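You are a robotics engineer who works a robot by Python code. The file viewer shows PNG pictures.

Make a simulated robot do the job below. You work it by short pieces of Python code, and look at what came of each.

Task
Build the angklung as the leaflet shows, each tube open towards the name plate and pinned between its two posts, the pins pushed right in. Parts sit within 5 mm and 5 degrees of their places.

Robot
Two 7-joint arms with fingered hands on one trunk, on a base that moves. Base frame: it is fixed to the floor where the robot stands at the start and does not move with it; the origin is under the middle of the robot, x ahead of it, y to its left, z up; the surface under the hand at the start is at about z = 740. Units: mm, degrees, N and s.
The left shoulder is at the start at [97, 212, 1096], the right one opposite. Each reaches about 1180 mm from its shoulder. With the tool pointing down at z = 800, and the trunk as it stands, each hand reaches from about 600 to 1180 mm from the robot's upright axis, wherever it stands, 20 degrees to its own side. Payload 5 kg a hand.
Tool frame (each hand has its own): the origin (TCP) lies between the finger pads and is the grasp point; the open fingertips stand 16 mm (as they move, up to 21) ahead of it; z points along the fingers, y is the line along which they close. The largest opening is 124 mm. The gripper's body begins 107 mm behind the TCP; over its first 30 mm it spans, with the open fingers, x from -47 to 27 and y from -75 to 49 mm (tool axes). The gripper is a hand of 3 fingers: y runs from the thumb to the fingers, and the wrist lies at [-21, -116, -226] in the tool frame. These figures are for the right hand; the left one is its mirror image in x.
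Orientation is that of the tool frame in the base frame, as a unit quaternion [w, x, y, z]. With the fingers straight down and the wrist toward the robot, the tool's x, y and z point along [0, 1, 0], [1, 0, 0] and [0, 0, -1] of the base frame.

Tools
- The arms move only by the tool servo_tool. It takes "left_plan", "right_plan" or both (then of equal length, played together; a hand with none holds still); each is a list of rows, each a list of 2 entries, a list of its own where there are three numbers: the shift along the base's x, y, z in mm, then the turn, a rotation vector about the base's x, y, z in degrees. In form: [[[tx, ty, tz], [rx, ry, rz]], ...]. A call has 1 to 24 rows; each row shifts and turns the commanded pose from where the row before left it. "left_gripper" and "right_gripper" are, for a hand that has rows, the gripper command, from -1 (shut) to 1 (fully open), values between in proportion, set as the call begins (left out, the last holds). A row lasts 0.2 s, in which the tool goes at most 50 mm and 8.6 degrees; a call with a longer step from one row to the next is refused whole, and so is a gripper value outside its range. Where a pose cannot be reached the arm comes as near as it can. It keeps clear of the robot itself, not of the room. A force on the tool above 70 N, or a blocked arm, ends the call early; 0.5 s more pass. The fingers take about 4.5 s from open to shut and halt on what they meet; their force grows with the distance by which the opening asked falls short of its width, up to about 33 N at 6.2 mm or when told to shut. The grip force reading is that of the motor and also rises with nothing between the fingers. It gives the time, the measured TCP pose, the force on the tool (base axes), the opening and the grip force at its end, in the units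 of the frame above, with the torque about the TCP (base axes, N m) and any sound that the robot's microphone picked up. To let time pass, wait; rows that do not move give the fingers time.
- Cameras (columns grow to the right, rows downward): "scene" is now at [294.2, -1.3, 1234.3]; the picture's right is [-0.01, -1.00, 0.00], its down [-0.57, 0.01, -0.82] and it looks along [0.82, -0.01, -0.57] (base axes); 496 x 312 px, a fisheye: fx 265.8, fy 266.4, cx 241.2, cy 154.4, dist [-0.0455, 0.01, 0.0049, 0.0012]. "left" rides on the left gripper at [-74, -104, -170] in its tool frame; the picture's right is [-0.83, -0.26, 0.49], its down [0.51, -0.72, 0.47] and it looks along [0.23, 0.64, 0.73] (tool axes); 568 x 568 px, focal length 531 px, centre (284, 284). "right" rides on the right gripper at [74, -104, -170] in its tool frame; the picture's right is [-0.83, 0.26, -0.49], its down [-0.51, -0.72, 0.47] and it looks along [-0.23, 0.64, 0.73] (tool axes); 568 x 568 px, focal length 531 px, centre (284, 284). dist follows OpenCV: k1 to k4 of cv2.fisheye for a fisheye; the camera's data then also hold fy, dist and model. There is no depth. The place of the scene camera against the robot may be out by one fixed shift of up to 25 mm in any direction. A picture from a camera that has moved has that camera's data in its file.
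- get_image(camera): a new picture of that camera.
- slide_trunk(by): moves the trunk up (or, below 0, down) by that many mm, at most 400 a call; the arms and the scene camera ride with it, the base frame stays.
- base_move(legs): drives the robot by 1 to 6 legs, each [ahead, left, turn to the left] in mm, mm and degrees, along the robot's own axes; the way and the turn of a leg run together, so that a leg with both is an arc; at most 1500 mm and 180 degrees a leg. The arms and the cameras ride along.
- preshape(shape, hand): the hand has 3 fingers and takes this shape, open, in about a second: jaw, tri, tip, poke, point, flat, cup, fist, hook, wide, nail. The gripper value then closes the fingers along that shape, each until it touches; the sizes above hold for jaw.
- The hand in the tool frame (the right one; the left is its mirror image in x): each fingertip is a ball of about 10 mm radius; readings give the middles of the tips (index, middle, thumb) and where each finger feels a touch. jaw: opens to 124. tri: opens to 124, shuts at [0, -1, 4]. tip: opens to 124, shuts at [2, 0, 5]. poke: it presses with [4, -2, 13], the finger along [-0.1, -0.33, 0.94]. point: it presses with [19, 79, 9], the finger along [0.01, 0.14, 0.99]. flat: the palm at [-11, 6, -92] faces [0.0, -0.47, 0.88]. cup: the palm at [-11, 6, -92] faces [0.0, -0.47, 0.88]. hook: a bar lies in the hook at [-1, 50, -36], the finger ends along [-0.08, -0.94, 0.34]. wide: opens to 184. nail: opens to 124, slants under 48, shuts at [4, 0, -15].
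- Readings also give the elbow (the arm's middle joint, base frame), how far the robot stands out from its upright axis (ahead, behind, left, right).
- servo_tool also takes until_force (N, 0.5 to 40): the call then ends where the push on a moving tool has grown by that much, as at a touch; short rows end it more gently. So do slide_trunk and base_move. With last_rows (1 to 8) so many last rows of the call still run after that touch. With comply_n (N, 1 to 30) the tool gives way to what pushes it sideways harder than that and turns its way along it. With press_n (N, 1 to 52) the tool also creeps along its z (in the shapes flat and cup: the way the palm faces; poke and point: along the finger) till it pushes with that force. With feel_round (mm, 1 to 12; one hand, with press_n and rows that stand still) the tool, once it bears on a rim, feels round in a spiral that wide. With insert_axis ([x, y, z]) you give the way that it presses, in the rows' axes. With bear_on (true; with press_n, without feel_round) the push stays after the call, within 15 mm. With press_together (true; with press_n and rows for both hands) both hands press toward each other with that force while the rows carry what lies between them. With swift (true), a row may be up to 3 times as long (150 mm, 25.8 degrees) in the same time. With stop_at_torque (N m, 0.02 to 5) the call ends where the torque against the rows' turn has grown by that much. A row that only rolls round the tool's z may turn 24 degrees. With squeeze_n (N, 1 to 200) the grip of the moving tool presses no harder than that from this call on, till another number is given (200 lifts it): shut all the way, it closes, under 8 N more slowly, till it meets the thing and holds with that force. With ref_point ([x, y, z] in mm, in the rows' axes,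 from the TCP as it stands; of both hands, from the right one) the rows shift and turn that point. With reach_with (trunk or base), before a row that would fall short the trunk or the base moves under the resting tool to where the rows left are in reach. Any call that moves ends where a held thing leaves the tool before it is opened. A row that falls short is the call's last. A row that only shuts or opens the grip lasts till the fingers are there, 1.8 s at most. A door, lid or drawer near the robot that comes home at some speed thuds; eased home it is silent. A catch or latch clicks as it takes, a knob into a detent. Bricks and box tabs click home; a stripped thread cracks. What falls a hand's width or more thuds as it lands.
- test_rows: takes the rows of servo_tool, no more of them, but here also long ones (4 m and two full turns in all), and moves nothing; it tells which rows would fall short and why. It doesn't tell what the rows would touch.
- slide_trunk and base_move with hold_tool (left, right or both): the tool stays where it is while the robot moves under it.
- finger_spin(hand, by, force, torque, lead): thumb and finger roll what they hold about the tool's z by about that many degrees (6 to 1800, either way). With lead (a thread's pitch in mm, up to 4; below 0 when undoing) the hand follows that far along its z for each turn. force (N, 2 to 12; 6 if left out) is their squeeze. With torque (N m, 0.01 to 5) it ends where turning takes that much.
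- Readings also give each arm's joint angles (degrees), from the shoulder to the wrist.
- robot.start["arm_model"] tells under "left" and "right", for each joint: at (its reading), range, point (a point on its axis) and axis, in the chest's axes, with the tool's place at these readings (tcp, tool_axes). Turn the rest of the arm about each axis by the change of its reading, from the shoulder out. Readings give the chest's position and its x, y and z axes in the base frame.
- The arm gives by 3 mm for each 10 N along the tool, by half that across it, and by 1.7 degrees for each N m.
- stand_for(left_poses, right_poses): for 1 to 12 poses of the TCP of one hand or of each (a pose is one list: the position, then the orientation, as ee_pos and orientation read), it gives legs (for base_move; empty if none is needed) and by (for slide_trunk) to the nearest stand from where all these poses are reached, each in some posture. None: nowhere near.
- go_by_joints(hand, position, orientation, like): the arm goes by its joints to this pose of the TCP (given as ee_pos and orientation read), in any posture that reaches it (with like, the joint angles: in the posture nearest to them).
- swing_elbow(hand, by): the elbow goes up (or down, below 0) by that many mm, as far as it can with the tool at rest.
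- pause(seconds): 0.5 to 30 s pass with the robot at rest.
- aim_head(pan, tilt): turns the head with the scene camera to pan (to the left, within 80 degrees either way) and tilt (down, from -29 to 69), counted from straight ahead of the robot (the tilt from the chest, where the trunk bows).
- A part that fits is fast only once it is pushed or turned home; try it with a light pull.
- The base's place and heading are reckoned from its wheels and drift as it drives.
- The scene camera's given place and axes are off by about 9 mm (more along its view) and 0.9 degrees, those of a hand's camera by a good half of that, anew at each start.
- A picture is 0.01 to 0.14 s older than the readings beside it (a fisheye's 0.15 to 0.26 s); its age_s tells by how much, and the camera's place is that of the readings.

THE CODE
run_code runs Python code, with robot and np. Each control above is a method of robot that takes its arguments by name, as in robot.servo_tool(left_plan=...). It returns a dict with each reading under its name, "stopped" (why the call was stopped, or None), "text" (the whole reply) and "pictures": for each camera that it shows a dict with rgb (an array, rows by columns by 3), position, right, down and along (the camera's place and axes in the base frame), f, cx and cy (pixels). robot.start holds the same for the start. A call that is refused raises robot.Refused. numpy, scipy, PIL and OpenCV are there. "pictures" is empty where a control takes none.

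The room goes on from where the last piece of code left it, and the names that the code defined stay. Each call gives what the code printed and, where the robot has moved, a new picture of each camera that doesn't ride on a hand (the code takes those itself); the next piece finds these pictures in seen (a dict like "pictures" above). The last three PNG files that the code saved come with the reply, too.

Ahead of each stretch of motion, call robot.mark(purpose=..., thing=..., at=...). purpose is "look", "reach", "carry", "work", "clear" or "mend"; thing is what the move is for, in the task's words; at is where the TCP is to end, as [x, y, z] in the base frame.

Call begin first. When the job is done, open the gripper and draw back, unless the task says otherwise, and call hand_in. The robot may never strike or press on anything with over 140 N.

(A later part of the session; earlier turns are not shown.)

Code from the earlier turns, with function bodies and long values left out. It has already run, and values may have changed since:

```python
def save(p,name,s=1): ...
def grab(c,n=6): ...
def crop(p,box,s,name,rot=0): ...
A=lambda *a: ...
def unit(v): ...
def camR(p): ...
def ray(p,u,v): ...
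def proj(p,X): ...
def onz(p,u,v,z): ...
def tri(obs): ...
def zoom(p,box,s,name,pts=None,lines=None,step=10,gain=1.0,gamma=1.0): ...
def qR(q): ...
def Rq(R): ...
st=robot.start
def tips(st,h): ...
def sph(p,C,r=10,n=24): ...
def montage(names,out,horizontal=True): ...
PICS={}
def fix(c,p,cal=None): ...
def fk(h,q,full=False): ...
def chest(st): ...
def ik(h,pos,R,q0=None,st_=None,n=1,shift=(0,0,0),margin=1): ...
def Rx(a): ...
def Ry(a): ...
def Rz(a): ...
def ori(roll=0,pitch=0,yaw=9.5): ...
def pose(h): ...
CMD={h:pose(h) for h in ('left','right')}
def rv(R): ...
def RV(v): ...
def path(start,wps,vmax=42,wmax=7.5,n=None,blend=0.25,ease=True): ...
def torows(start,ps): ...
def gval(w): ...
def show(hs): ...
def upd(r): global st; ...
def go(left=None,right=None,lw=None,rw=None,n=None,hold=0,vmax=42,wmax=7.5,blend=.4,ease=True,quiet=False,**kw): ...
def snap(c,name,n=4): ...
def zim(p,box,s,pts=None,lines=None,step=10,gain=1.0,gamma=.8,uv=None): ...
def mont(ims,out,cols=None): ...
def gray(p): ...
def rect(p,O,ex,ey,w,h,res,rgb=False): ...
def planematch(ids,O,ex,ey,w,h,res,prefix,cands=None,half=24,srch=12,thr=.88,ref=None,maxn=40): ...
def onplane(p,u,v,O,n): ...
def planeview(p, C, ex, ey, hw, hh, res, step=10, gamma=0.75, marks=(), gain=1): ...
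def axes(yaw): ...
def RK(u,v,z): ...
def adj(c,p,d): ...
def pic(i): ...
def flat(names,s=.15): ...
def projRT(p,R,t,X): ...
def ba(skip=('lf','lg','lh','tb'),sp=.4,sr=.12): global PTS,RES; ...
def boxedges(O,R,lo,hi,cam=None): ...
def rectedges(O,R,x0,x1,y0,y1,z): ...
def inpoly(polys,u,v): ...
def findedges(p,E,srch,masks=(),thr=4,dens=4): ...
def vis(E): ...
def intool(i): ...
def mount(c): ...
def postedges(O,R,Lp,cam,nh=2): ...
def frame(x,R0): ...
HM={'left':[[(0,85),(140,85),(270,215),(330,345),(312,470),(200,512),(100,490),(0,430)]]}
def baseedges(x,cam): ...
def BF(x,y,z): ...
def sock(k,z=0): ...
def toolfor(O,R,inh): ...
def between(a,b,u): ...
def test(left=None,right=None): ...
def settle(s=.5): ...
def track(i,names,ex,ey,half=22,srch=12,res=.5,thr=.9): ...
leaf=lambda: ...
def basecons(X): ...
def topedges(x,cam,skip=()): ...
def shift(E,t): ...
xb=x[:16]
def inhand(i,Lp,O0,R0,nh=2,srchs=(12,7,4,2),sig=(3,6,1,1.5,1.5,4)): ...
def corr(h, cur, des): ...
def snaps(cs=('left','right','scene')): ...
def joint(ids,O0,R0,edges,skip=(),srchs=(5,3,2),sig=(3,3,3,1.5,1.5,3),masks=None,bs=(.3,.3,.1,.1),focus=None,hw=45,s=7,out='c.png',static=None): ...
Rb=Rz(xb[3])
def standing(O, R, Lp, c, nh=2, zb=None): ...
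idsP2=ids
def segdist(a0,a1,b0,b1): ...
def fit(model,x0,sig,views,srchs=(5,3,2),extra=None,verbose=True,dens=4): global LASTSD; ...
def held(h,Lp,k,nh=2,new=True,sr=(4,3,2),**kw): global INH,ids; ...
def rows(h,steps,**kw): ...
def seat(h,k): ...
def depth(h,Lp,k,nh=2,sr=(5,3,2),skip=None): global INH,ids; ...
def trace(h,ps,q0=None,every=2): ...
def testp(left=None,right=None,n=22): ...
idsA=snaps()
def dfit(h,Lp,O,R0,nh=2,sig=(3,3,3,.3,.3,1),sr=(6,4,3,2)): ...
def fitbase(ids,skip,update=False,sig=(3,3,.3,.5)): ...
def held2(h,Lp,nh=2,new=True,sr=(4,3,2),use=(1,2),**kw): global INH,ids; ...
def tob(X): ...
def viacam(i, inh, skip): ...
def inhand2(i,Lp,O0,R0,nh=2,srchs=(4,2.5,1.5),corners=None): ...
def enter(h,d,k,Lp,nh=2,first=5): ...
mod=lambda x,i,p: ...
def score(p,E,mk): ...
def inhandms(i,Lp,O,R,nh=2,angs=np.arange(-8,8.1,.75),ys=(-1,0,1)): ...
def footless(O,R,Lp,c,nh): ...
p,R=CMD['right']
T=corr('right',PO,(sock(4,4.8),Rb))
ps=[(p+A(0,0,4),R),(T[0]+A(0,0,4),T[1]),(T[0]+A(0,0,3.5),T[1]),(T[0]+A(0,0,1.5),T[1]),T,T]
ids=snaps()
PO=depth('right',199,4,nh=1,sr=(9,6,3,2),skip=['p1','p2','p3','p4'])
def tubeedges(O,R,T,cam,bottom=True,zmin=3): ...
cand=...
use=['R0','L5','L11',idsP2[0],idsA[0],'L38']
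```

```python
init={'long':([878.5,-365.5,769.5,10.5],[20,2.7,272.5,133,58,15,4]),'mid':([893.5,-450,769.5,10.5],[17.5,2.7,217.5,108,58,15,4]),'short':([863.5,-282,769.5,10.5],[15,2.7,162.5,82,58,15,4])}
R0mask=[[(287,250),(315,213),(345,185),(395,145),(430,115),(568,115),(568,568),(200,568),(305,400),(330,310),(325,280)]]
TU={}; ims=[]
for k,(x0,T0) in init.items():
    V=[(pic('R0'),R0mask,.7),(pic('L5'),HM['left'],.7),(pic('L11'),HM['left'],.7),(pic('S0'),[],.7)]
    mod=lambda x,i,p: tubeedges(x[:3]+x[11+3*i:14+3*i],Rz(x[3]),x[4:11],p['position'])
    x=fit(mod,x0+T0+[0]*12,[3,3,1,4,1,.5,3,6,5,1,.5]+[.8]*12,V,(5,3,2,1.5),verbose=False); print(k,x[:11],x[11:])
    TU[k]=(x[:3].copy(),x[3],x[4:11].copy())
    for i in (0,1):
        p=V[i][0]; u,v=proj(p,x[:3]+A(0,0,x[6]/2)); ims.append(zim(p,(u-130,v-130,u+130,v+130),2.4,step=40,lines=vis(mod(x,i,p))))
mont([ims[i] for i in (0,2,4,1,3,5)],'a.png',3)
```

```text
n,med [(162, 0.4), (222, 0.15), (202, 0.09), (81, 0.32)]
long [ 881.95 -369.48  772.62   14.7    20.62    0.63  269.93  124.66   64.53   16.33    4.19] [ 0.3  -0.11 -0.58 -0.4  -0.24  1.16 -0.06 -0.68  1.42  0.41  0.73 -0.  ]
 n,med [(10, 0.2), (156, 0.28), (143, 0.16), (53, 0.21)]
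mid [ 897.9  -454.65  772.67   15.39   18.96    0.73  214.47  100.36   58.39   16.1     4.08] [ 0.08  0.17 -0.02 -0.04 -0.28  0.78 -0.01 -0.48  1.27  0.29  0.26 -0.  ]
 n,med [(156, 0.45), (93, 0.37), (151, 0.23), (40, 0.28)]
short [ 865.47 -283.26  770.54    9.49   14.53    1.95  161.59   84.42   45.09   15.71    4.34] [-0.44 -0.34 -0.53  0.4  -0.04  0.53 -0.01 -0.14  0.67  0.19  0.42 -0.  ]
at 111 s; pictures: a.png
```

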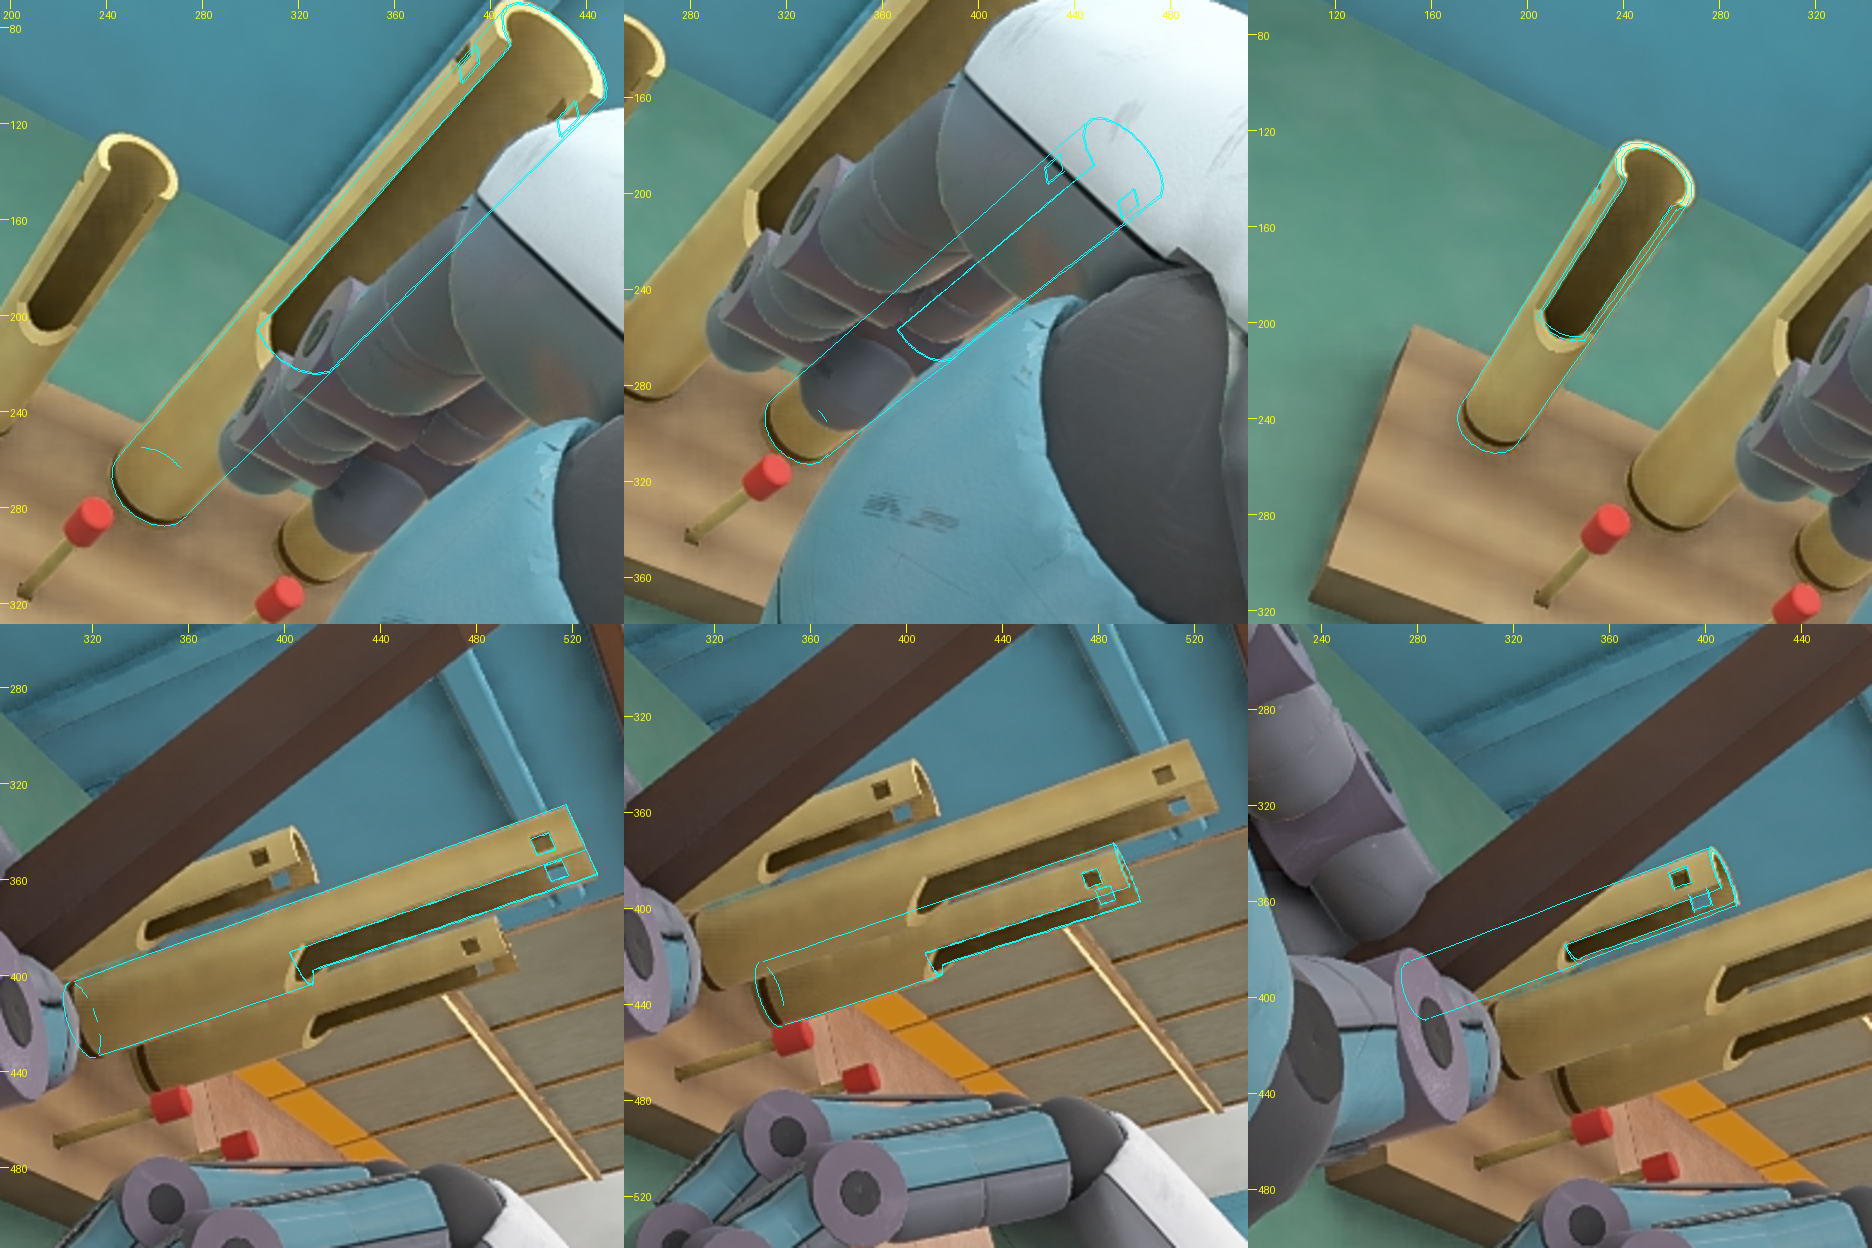

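```python
_te=tubeedges
def tubeedges(O,R,T,cam,bottom=True,zmin=3):
    E=_te(O,R,T,cam,bottom,zmin); hc=T[3]; out=[]
    for a,b,v in E:
        za,zb=(a-O)@R[:,2],(b-O)@R[:,2]
        if abs(za-hc)<.01 and abs(zb-hc)<.01: v=False
        if abs(za)<.01 and abs(zb)<.01 and ((a+b)/2-O)@(cam-a)<0: v=False
        out.append((a,b,v))
    return out
init={'long':([880.3,-367.3,770,11],[20.3,3,272.5,130,58,16,4.2]),'mid':([895.5,-451,770,11],[17.5,3,217.5,104,55,16,4.2]),'short':([865,-283.3,770,11],[15,3,162.5,80,50,16,4.2])}
ims=[]
for k,(x0,T0) in init.items():
    V=[(pic('R0'),R0mask,.7),(pic('L5'),HM['left'],.7),(pic('L11'),HM['left'],.7),(pic('S0'),[],.7)]
    mod=lambda x,i,p: tubeedges(x[:3]+x[11+3*i:14+3*i],Rz(x[3]),x[4:11],p['position'],bottom=False,zmin=12)
    x=fit(mod,x0+T0+[0]*12,[2,2,.01,3,.5,.01,2,.01,4,.3,.1]+[.8]*12,V,(2,1.5,1.2),verbose=False); print(k,x[:11],x[11:])
    TU[k]=(x[:3].copy(),x[3],x[4:11].copy())
    for i in (0,1):
        p=V[i][0]; u,v=proj(p,x[:3]+A(0,0,x[6]-30)); ims.append(zim(p,(u-50,v-50,u+50,v+50),6,step=20,lines=vis(mod(x,i,p))))
mont([ims[i] for i in (0,2,4,1,3,5)],'a.png',3)
```

```text
n,med [(164, 0.42), (201, 0.14), (178, 0.12), (79, 0.22)]
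long [ 878.94 -367.    770.     11.79   20.98    3.    273.45  130.     62.41   16.28    4.19] [-0.61 -0.28 -0.32  0.08  0.17  0.24  0.18 -0.05  0.23  0.12  0.21  0.  ]
 n,med [(2, 0.14), (114, 0.31), (117, 0.16), (53, 0.39)]
mid [ 894.73 -452.4   770.     14.2    17.52    3.    218.24  104.     60.67   16.1     4.21] [-0.13 -0.29  0.   -0.03 -0.03 -0.05 -0.02  0.01  0.17  0.06  0.08 -0.  ]
 n,med [(144, 0.23), (79, 0.43), (119, 0.33), (32, 0.27)]
short [ 865.08 -283.42  770.     11.67   14.91    3.    162.7    80.     50.53   15.9     4.23] [-0.2  -0.26 -0.15  0.17  0.02  0.02 -0.07 -0.04  0.16  0.11  0.26 -0.  ]
at 111 s; pictures: a.png
```

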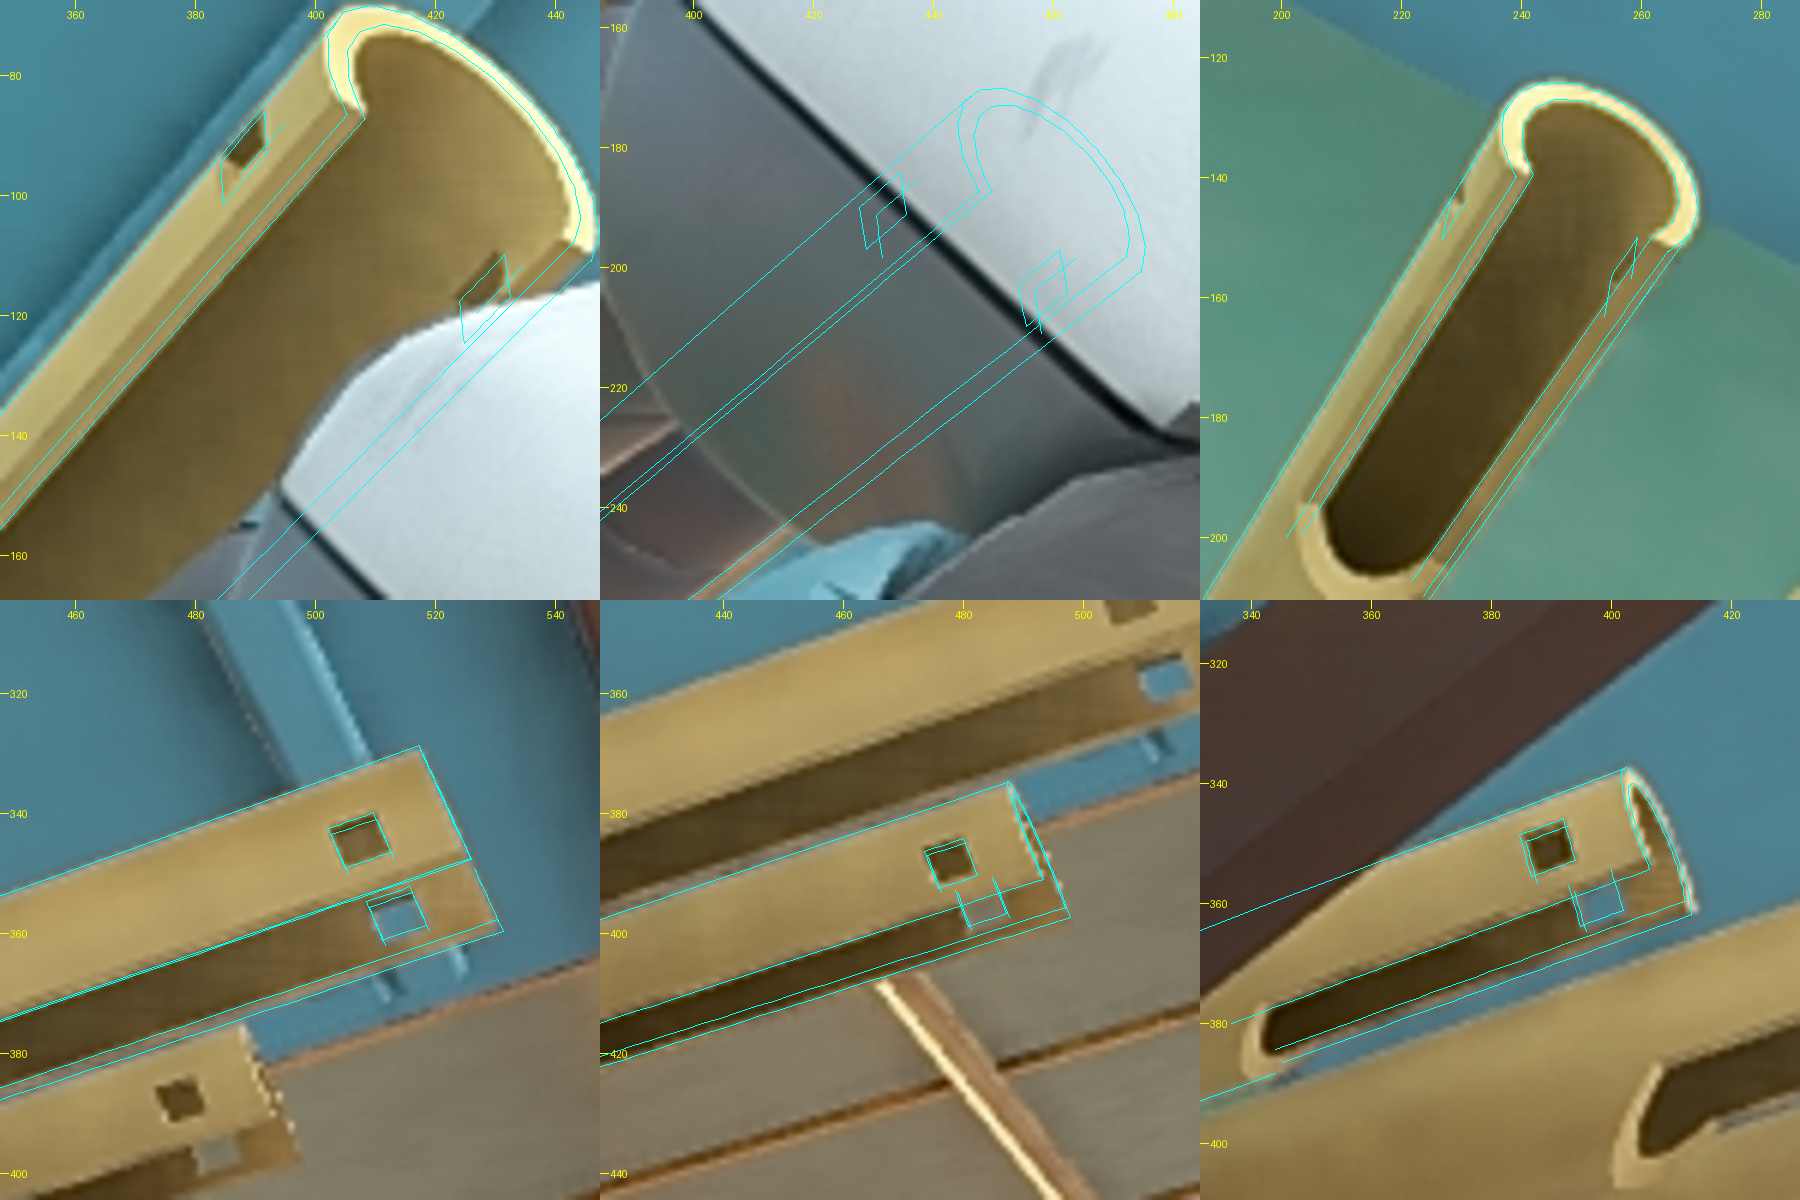

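```python
TU['long']=(TU['long'][0],11.0,A(21,3,273,130,62,16,4.2)); TU['mid']=(TU['mid'][0]+A(-.3,1,0),11.0,A(18,3,218,104,57,16,4.2)); TU['short']=(TU['short'][0],11.0,A(15,3,163,80,50.5,16,4.2))
def slot(k,z=0): return BF(0,(2-k)*xb[9],z)
O,ya,T=TU['long']; Rt=ori(0,0,ya); G=O+Rz(ya)@A(19,2,273-7.5); print(G)
p,R=CMD['right']
WR=[(p+Rb@A(0,-55,25),R),(A(770,-290,1085),between(R,Rt,.75)),(G+A(0,0,38),Rt)]
WL=[(A(490,215,880),ori(-60,0,3))]
testp(WL,WR,16); o=trace('right',path(CMD['right'],WR,blend=.4),every=4); trace('left',path(CMD['left'],WL),every=9)
Gp=slot(1)+Rb@A(19,2,265.5)
for ro,pi in ((0,0),(0,-10),(10,0)):
    Rp=ori(ro,pi,9.7)
    trace('right',path((G,Rp),[(G+A(0,0,85),Rp),(A(760,-220,1115),Rp),(Gp+Rb@A(85,0,20),Rp),(Gp,Rp)]),q0=o[-1][1],every=6)
```

```text
[ 897.21 -361.41 1035.5 ]
right hand would fall short: row 15, 16 (row 15: joint 7 at its end (1 is at the shoulder); short by 10.0 mm and 2.0 degrees; another posture of the arm reaches the last pose; with reach_with the robot looks for a place from which the rows are in reach)
left fingertips at the last pose, as now bent (base frame): [[510.0, 208.0, 885.0], [510.0, 221.0, 864.0], [463.0, 211.0, 878.0]]
right fingertips at the last pose, as now bent (base frame): [[908.0, -349.0, 1068.0], [912.0, -373.0, 1068.0], [881.0, -364.0, 1069.0]]
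0 [ 651. -120.  906.] 0.0 [  51.   43.  -12.  103.  -53.   45. -162.] [ 159. -470.  762.] [ 575. -359.  862.]
4 [ 686. -194.  966.] 0.0 [  65.   54.  -16.   99.  -60.   53. -156.] [ 200. -532.  859.] [ 610. -435.  994.]
8 [ 732. -246. 1030.] 0.0 [  89.   57.  -28.   93.  -79.   69. -153.] [ 268. -545.  958.] [ 648. -446. 1163.]
12 [ 794. -303. 1081.] 0.0 [ 110.   52.  -40.   82.  -98.   84. -162.] [ 339. -514. 1040.] [ 697. -420. 1284.]
16 [ 897. -361. 1074.] 10.0 [ 142.   49.  -93.   65.  -90.   66. -171.] [ 359. -488. 1193.] [ 779. -396. 1296.]
0 [505.  69. 876.] 0.0 [ 79.  62. -60. 141.  33. -38. 109.] [216. 680. 928.] [388. 274. 971.]
5 [490. 215. 880.] 0.0 [ 77.  86. -61. 140.  43. -16. 103.] [  84.  747. 1062.] [364. 415. 974.]
0 [ 897. -361. 1050.] 4.5 [ 141.   49.  -93.   66.  -90.   64. -171.] [ 359. -490. 1184.] [ 783. -398. 1275.]
6 [ 781. -240. 1116.] 0.0 [ 148.   54.  -92.   91.  -94.   73. -151.] [ 319. -517. 1212.] [ 670. -280. 1341.]
12 [ 730.   -0. 1090.] 0.0 [ 148.   38.  -93.  101. -101.   76. -124.] [ 399. -419. 1246.] [ 620.  -41. 1315.]
17 [ 635.   67. 1060.] 0.0 [ 149.   35.  -93.  114. -103.   79. -108.] [ 407. -400. 1258.] [ 525.   26. 1286.]
0 [ 897. -361. 1050.] 0.0 [ 139.   54.  -92.   74.  -94.   54. -168.] [ 330. -520. 1167.] [ 750. -408. 1252.]
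6 [ 781. -240. 1116.] 0.0 [ 147.   58.  -91.   98. -102.   65. -146.] [ 292. -541. 1197.] [ 634. -287. 1317.]
12 [ 730.   -0. 1090.] 0.0 [ 147.   41.  -92.  109. -112.   72. -117.] [ 388. -440. 1233.] [ 583.  -47. 1291.]
17 [ 635.   67. 1060.] 0.0 [ 148.   37.  -93.  121. -115.   78. -102.] [ 402. -414. 1248.] [ 488.   20. 1262.]
0 [ 897. -361. 1050.] 10.1 [ 132.   49.  -78.   63.  -90.   69. -171.] [ 364. -493. 1141.] [ 785. -432. 1267.]
6 [ 781. -240. 1116.] 0.0 [ 136.   55.  -76.   89.  -92.   75. -152.] [ 325. -525. 1161.] [ 677. -319. 1334.]
12 [ 730.   -0. 1090.] 0.0 [ 136.   41.  -78.  102. -102.   77. -124.] [ 405. -440. 1176.] [ 626.  -79. 1308.]
17 [ 635.   67. 1060.] 0.0 [ 136.   39.  -79.  116. -106.   80. -108.] [ 415. -427. 1175.] [ 531.  -12. 1278.]
at 111 s; pictures: scene
```

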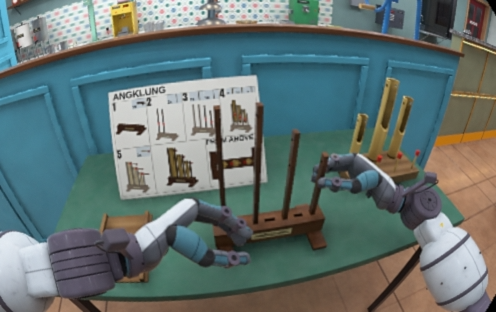

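```python
def ikm(h,pos,R,sh,q0):
    for m in (22,15,8,2):
        o=ik(h,pos,R,q0=q0,shift=sh,margin=m)[0]
        if o[0]<1: return m,o[1],o[2]
    return -1,o[1],o[0]
qR0=[85,50,-35,110,-100,70,-140]; qL0=st['left_joint angles']
poses=[('long','right',G,ori(0,0,11)),('longup','right',G+A(0,0,80),ori(0,0,11)),('mid','right',A(912,-446,981),ori(0,0,11)),('short','right',A(865,-283,835),ori(52,0,11)),
('pl1','right',Gp,ori(0,0,9.7)),('pl3','right',slot(3,65),ori(52,0,9.7)),('pin1','right',A(799,-337,836),ori(-15,0,-5)),('pin3','right',A(829,-505,836),ori(-15,0,-15)),
('ins1','right',sock(2,256),ori(75,0,9.7)),('ins3','right',sock(4,146)+A(15,-95,0),ori(75,0,9.7)),('obs','left',A(490,215,880),ori(-60,0,3)),('steady','left',sock(1,225),ori(-90,0,9.7))]
for sh in [(30,-170,0),(0,-230,0)]:
    print(sh)
    for n,h,p,R in poses: print('  ',n,*ikm(h,p,R,np.array(sh,float),qR0 if h=='right' else qL0))
print(robot.stand_for(right_poses=[list(map(float,p))+Rq(R) for n,h,p,R in poses if h=='right'])['text'])
```

```text
(30, -170, 0)
   long 15 [ 121.   41.  -61.   80. -114.   81. -157.] [ 440. -614. 1082.]
   longup 15 [ 136.   41.  -75.   75. -103.   78. -157.] [ 435. -612. 1171.]
   mid 8 [ 120.   47.  -67.   76. -109.   72. -164.] [ 410. -649. 1077.]
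   short 8 [  82.   36.  -31.   78.  -91.   61. -160.] [ 370. -591.  848.]
   pl1 22 [ 139.   15.  -81.  106. -111.   93. -100.] [ 517. -410. 1211.]
   pl3 22 [  70.   36.  -37.  122. -123.   59. -116.] [ 310. -585.  783.]
   pin1 22 [ 104.   43.  -66.  103. -142.   93. -130.] [ 411. -625.  975.]
   pin3 22 [ 101.   51.  -59.   94. -142.   88. -136.] [ 361. -675.  976.]
   ins1 15 [  79.   24.  -34.  124. -124.   57.  -95.] [ 385. -496.  790.]
   ins3 22 [  61.   44.  -20.  116.  -88.   46. -131.] [ 241. -648.  795.]
   obs 8 [ 21.  36.  35. 130.  92. -73.  36.] [ -5. 402. 729.]
   steady 8 [ 47.  80. -21. 130.  46.   1. 121.] [ 111.  571. 1014.]
(0, -230, 0)
   long 22 [ 146.   36. -104.   75.  -91.   60. -150.] [ 412. -638. 1231.]
   longup 15 [ 131.   33.  -66.   70. -111.   82. -157.] [ 447. -613. 1149.]
   mid 8 [ 115.   38.  -56.   72. -118.   77. -164.] [ 423. -652. 1045.]
   short 8 [  86.   31.  -34.   74.  -94.   59. -159.] [ 374. -610.  852.]
   pl1 22 [ 137.    7.  -80.   96. -114.   93. -103.] [ 498. -407. 1199.]
   pl3 22 [  74.   28.  -40.  116. -128.   61. -115.] [ 318. -584.  771.]
   pin1 22 [ 108.   36.  -70.   97. -142.   93. -128.] [ 421. -636.  987.]
   pin3 22 [ 106.   45.  -65.   90. -142.   89. -132.] [ 374. -697.  988.]
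   ins1 22 [  86.   21.  -43.  117. -127.   51.  -91.] [ 395. -534.  826.]
   ins3 22 [  67.   39.  -26.  113.  -95.   46. -127.] [ 258. -668.  787.]
   obs 22 [ 142.  106. -119.  121.  138.  -31.    4.] [ -62.  510. 1051.]
   steady 22 [ 82.  87. -58. 122.  39.  12. 132.] [  83.  518. 1073.]
legs: [[150.0, 0.0, 0.0]]
by: 0.0
at 111 s; pictures: scene
```

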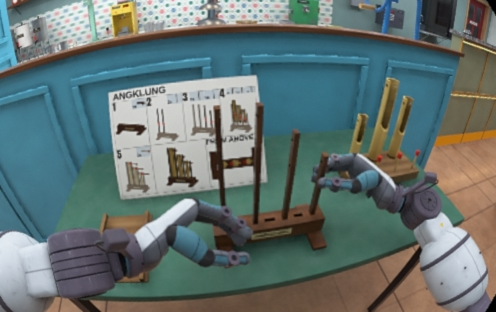

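```python
p,R=CMD['right']
robot.mark(purpose='clear',thing='short post',at=(p+Rb@A(0,-55,25)).tolist())
r=go(right=[],rw=25,n=1,quiet=True)
r=go(left=[(A(490,205,880),ori(-60,0,3))],right=[(p+Rb@A(0,-45,15),R),(A(675,-175,1000),ori(55,0,10))],n=8)
robot.mark(purpose='reach',thing='long tube',at=G.tolist())
r=upd(robot.base_move(legs=[[45,-170,0]],hold_tool='left'))
for h in CMD: CMD[h]=pose(h)
show(['left','right'])
ids=snaps()
x=fitbase([ids[0],ids[2]],['p1','p2','p3','p4'])
mont([zim(pic(i),(0,0,568,568),1.6,step=40,lines=vis(topedges(xb,None))) for i in ids[:2]],'a.png')
WR=[(A(800,-355,1095),between(CMD['right'][1],Rt,.8)),(G+A(0,0,38),Rt)]
testp(None,WR,12)
```

```text
t 114.4 stopped None chest [13.7, 59.7, 1107.9] base [-69.2, 63.7, 0.0]
left [484.  204.8 880.3] dpos [-6.  -0.2  0.3] drot [-0.2  -0.33 -0.48] F [0.1, 0.1, -1.2] M [0.01, -0.01, -0.01] w 26.5 gf 0.0
  tips [[-8.6, 22.2, 4.7], [15.9, 23.2, 3.6], [0.2, -24.8, 3.6]] q [73.3, 85.2, -57.1, 140.8, 41.1, -16.9, 104.9] elb [87.3, 746.7, 1053.9]
right [ 674.9 -174.6  998.8] dpos [-0.1  0.4 -1.2] drot [-0.14  0.18  0.35] F [0.3, 0.2, -0.6] M [0.0, -0.01, -0.01] w 23.7 gf 0.0
  tips [[8.0, 22.8, 4.2], [-14.8, 22.4, 5.2], [-0.1, -24.0, 4.4]] q [79.8, 60.2, -27.4, 105.3, -77.0, 58.6, -143.2] elb [229.1, -560.4, 937.9]
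   left joints allow a turn about the tool's z of [360.0, -120.0]
   right joints allow a turn about the tool's z of [350.0, -20.0]
t 116.8 stopped None chest [30.2, -7.5, 1107.8] base [-48.3, -4.0, -0.1]
left [484.5 205.8 879.6] dpos [0. 0. 0.] drot [0. 0. 0.] F [-0.7, -0.3, -0.2] M [0.02, 0.02, 0.0] w 26.5 gf 0.0
  tips [[-8.6, 22.2, 4.7], [15.9, 23.2, 3.6], [0.2, -24.8, 3.6]] q [65.8, 96.9, -53.9, 138.8, 70.9, -3.4, 75.8] elb [52.0, 685.4, 1134.9]
right [ 692.8 -242.7  998.4] dpos [0. 0. 0.] drot [0. 0. 0.] F [-0.1, 0.8, 0.0] M [0.02, 0.0, 0.0] w 23.7 gf 0.0
  tips [[8.0, 22.8, 4.2], [-14.8, 22.4, 5.2], [-0.1, -24.0, 4.4]] q [79.7, 60.3, -27.4, 105.3, -76.9, 58.5, -143.2] elb [245.2, -627.3, 937.6]
   cut short leg 1
 n,med [(116, 0.11), (82, 0.14)]
base shift [ 0.66 -0.69 -0.06 -0.31  0.18  0.27 -0.14 -0.14 -0.3  -0.17]
every row is in reach
right fingertips at the last pose, as now bent (base frame): [[917.0, -349.0, 1068.0], [921.0, -371.0, 1068.0], [873.0, -365.0, 1069.0]]
at 117 s; pictures: scene, a.png
```

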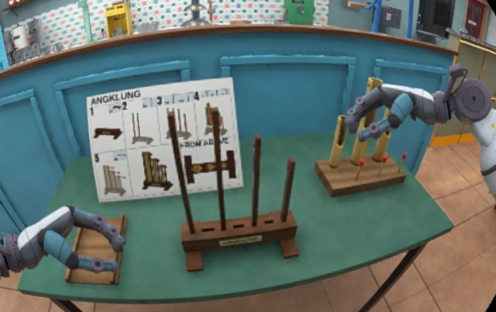

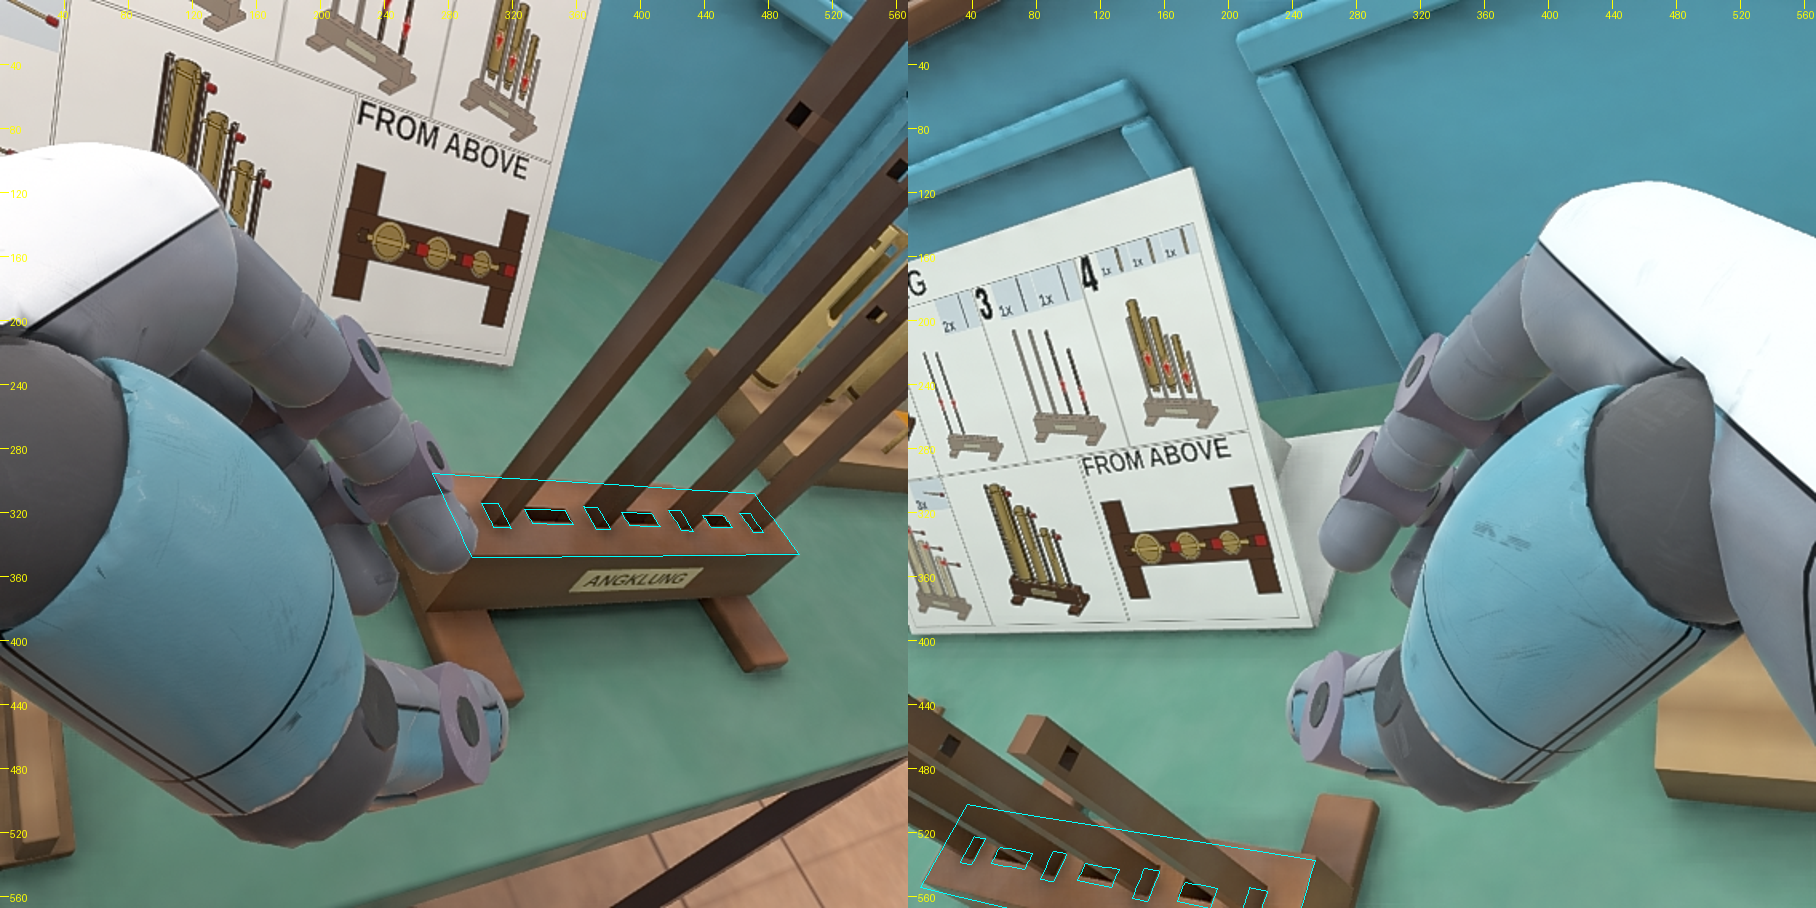

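```python
print(r['text'][-300:])
Gm=TU['mid'][0]+Rz(11)@A(16,2,218-6)
testp(None,[WR[0],(G+A(0,0,38),Rt),(G,Rt),(G+A(0,0,80),Rt)],22)
testp(None,[WR[0],(Gm+A(0,0,110),Rt),(Gm,Rt)],22)
testp(None,[(A(865,-330,880),ori(52,0,11)),(A(865,-283,835),ori(52,0,11))],12)
```

```text
runk travel left (down, up): [-286.0, 278.0]
robot x, y, heading: [-48.3, -4.0, -0.1]
stands out: [823.0, 296.0, 775.0, 713.0]
chest position: [30.2, -7.5, 1107.8]
chest axes: [[0.8125, -0.0014, -0.5829], [0.0019, 1.0, 0.0003], [0.5829, -0.0013, 0.8125]]
head pan, tilt: [-0.6, 35.0]
cut short: leg 1
every row is in reach
right fingertips at the last pose, as now bent (base frame): [[917.0, -349.0, 1111.0], [922.0, -371.0, 1111.0], [874.0, -365.0, 1112.0]]
right hand would fall short: row 16, 17, 18 (row 16: joint 7 at its end (1 is at the shoulder); short by 15.0 mm and 1.0 degrees; another posture of the arm reaches the last pose; with reach_with the robot looks for a place from which the rows are in reach)
right fingertips at the last pose, as now bent (base frame): [[929.0, -434.0, 977.0], [934.0, -456.0, 977.0], [886.0, -450.0, 978.0]]
every row is in reach
right fingertips at the last pose, as now bent (base frame): [[884.0, -270.0, 838.0], [887.0, -283.0, 820.0], [840.0, -284.0, 832.0]]
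at 117 s; pictures: scene
```

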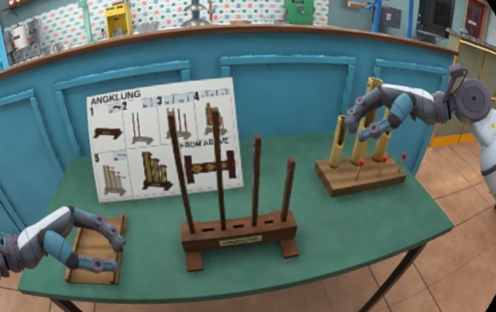

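```python
xb[:4]+=A(.66,-.69,0,-.15); Rb=Rz(xb[3])
r=go(right=WR,n=13)
def tubefit(i,O,R0,T,sig=(3,3,3,.5,.5,3),sr=(7,4,2,1.5),masks=None,out='b.png',bottom=False,extra=None):
    # O: the middle of the tube's top, in the tool frame
    pt=intool(i)
    def fr(x): Ot,R=frame(x,R0); return Ot-R[:,2]*T[2],R
    mod=lambda x,k,p: tubeedges(*fr(x),T,p['position'],bottom=bottom,zmin=12)
    x=fit(mod,[*O,0,0,0],sig,[(pt,masks or HM['right'],.7)],sr,extra=extra)
    zim(pt,(40,250,400,568),4,step=20,lines=vis(mod(x,0,pt))).save(out); return frame(x,R0)
ids=snaps(); p_,R_=pose('right'); O,ya,T=TU['long']
Ot=R_.T@(O+A(0,0,T[2])-p_); RT=R_.T@Rz(ya); print(Ot)
MK=[[(568,100),(400,130),(300,215),(255,335),(275,360),(300,352),(303,375),(315,385),(305,408),(255,408),(235,445),(245,480),(330,510),(568,568)]]
Ot,RT=tubefit(ids[1],Ot,RT,T,masks=MK)
```

```text
t 119.9 stopped None chest [30.0, -7.1, 1107.8] base [-48.3, -4.0, -0.1]
right [ 896.8 -362.5 1071.5] dpos [-0.41 -1.09 -2.  ] drot [-0.18  0.15 -0.13] F [-0.1, 0.0, -1.4] M [-0.02, -0.03, -0.01] w 23.7 gf 0.1
  tips [[8.0, 22.8, 4.2], [-14.8, 22.4, 5.2], [-0.1, -24.0, 4.4]] q [119.5, 41.8, -50.5, 70.9, -114.9, 85.1, -170.4] elb [422.5, -519.9, 1079.6]
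   right joints allow a turn about the tool's z of [130.0, 0.0]
[ -0.98 -18.3   28.56]
fit [ -0.29 -18.69  30.28  -0.01   0.06  -4.88] 
 sd [0.23 0.31 0.86 0.14 0.12 0.22]
 n,med [(150, 0.23)]
at 120 s; pictures: scene, b.png
```

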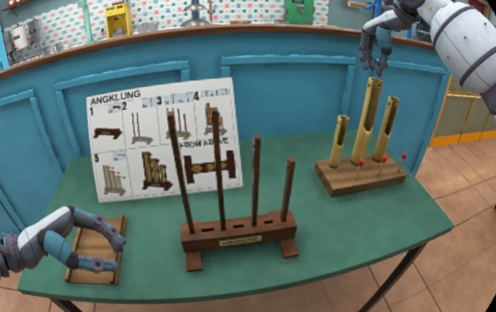

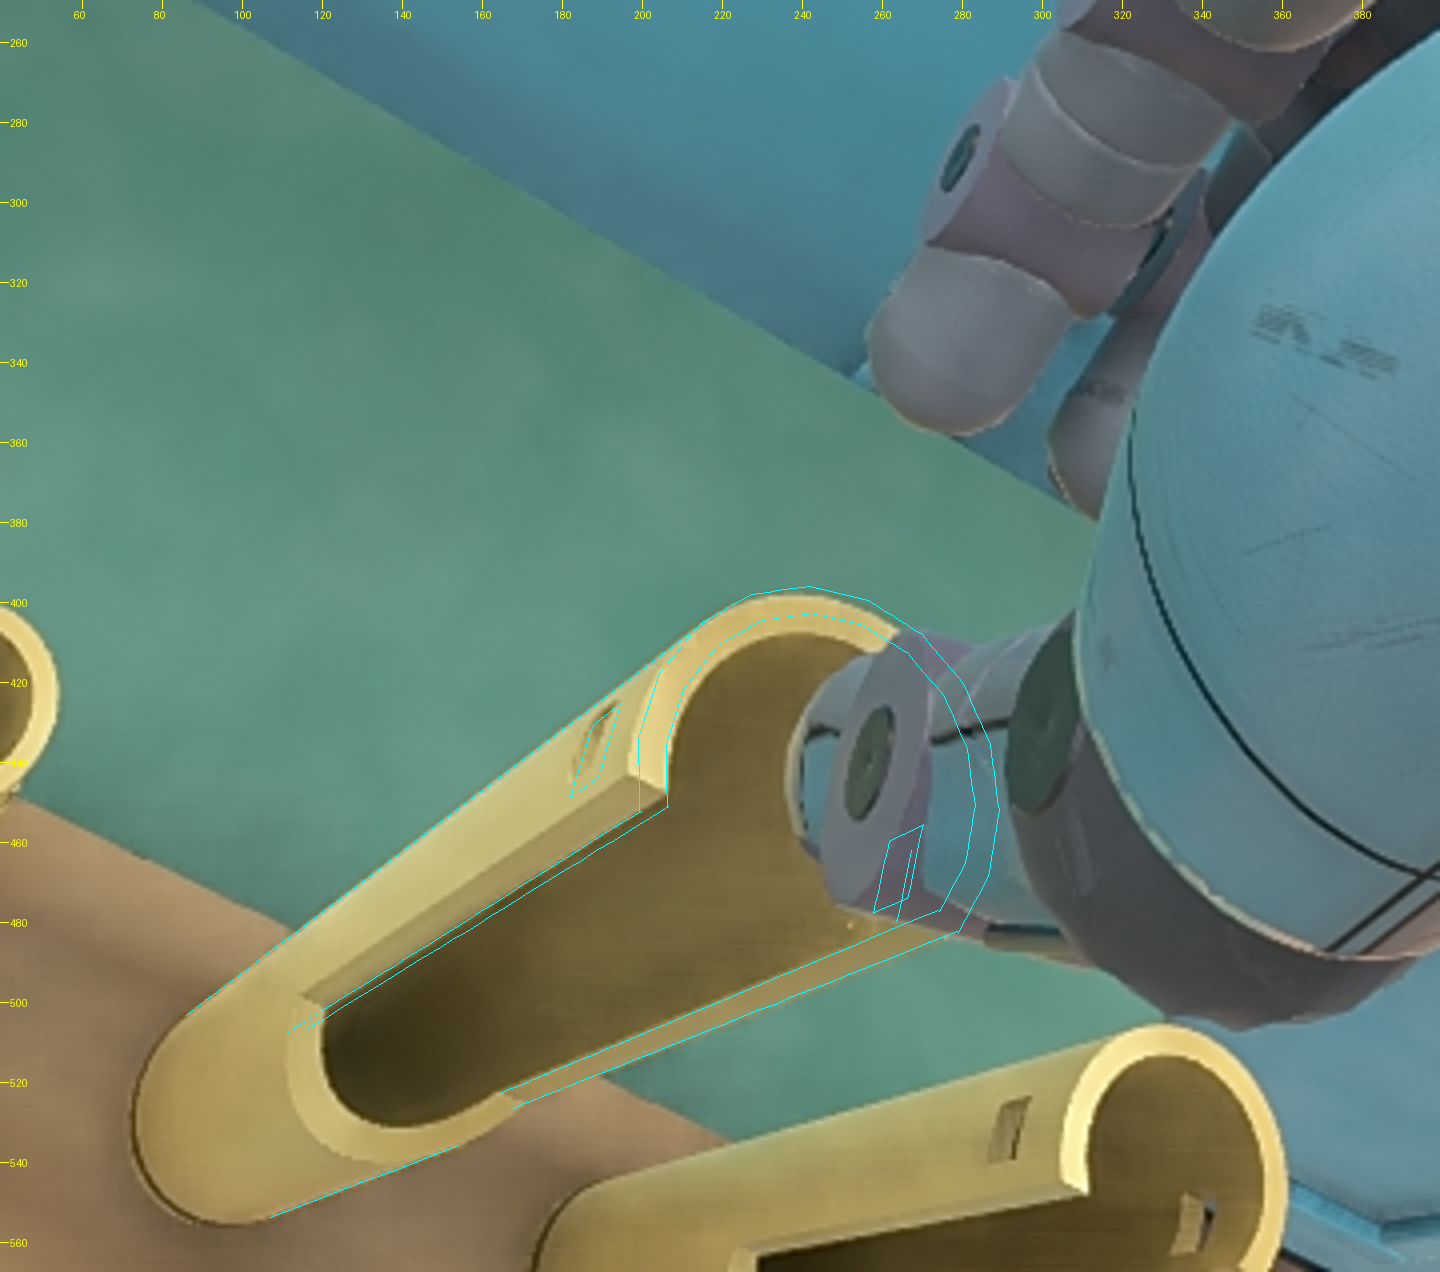

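```python
def tubeedges(O,R,T,cam,bottom=True,zmin=3):
    r,t,H,hc,xc,hh,hs,xci=T; ri=r-t; c=R.T@(cam-O); S=[]; ok=[]; ph=np.arccos(xc/r)
    P_=lambda rad,a,z:(-rad*np.cos(a),rad*np.sin(a),z)
    a0=np.arctan2(c[1],-c[0]); da=np.arccos(min(r/np.hypot(c[0],c[1]),1))
    for a in (a0+da,a0-da):
        a=(a+np.pi)%(2*np.pi)-np.pi
        S.append((P_(r,a,zmin),P_(r,a,hc-15))); ok.append(True); S.append((P_(r,a,hc+10),P_(r,a,H))); ok.append(abs(a)>ph)
    def arc(rad,b0,b1,z,n,front=False,on=True):
        b=np.linspace(b0,b1,n+1); k=1+(b[1]-b[0])**2/12
        for u,v in zip(b[:-1],b[1:]): S.append((P_(rad*k,u,z),P_(rad*k,v,z))); ok.append(on and (not front or np.cos((u+v)/2-a0)>np.cos(da)))
    for rad,p2 in ((r,ph),(ri,np.arccos(xci/ri))):
        arc(rad,p2,2*np.pi-p2,H,14)
        for s in (-1,1):
            zz=np.linspace(hc+15,H,5)
            for u,v in zip(zz[:-1],zz[1:]): S.append((P_(rad,s*p2,u),P_(rad,s*p2,v))); ok.append(True)
            y=s*np.sqrt(rad**2-hs**2); q=[(-hs,y,H-hh-hs),(hs,y,H-hh-hs),(hs,y,H-hh+hs),(-hs,y,H-hh+hs)]
            for i in range(4): S.append((q[i],q[(i+1)%4])); ok.append(True)
    arc(r,0,2*np.pi,0,24,True,bottom)
    S=np.array(S,float); m=S.mean(1); d=c-m; d/=np.linalg.norm(d,axis=1)[:,None]
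    Q=m[:,None]+d[:,None]*np.arange(.7,90,.8)[None,:,None]; rr=np.hypot(Q[...,0],Q[...,1]); z=Q[...,2]
    sol=(rr<r-.25)&(rr>ri+.25)&(z>0.1)&(z<H-.2)&((z<hc)|(Q[...,0]>-min(xc,xci)+.2))&~((np.abs(Q[...,0])<hs+.2)&(np.abs(z-H+hh)<hs+.2))
    v=~sol.any(1)&np.array(ok); W=S@R.T+O
    return [(w[0],w[1],b) for w,b in zip(W,v)]
init={'long':([21,3.5,273,130,8.5,16,4.2,8.5]),'mid':([18,3.3,218,104,8,16,4.2,8]),'short':([15,3.2,163,78,8.5,16,4.2,8])}
ims=[]; idT=ids[1]
for k,T0 in init.items():
    V=[(pic(idT),MK[:0]+[MK[0][:-1]+[(400,500),(568,380)]],.7),(pic('R0'),R0mask,.7),(pic('L5'),HM['left'],.7),(pic('L11'),HM['left'],.7)]
    mod=lambda x,i,p: tubeedges(x[:3]+x[12+3*i:15+3*i],Rz(x[3]),x[4:12],p['position'],bottom=False,zmin=12)
    x=np.array([*TU[k][0],11]+T0+[0]*12)
    x=fit(mod,x,[1,1,.01,.01]+[.01]*8+[1.5]*3+[.8]*9,V,(5,3),verbose=False)
    x=fit(mod,x,[1,1,.01,3,.5,.5,1,.01,1.5,.3,.2,1.5]+[1.5]*3+[.8]*9,V,(3,2,1.5,1.2),verbose=False); print(k,x[:12],x[12:15])
    TU[k]=(x[:3].copy(),x[3],x[4:12].copy())
    for i in (0,1):
        p=V[i][0]; u,v=proj(p,x[:3]+A(0,0,x[6]-20)); ims.append(zim(p,(u-60,v-60,u+60,v+60),5,step=20,lines=vis(mod(x,i,p))))
mont([ims[i] for i in (0,2,4,1,3,5)],'a.png',3)
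```

```text
n,med [(182, 0.35), (172, 0.41), (202, 0.31), (167, 0.26)]
 n,med [(179, 0.08), (167, 0.2), (162, 0.11), (137, 0.07)]
long [ 879.04 -367.25  770.      9.77   21.16    4.33  272.96  130.      8.09   16.23    4.22    8.01] [ 0.52 -0.33 -3.07]
 n,med [(133, 0.38), (2, 0.37), (124, 0.58), (146, 0.27)]
 n,med [(134, 0.2), (2, 0.08), (108, 0.22), (123, 0.12)]
mid [ 893.84 -451.99  770.      9.5    17.96    3.72  218.21  104.      9.73   16.05    4.14    8.02] [-1.12  1.75  0.48]
 n,med [(72, 0.22), (121, 0.2), (93, 0.67), (132, 0.35)]
 n,med [(71, 0.19), (132, 0.14), (81, 0.38), (119, 0.26)]
short [ 864.75 -283.54  770.     11.05   15.      3.13  162.99   78.      7.56   16.03    4.21    7.89] [-0.45 -0.47  0.71]
at 120 s; pictures: a.png
```

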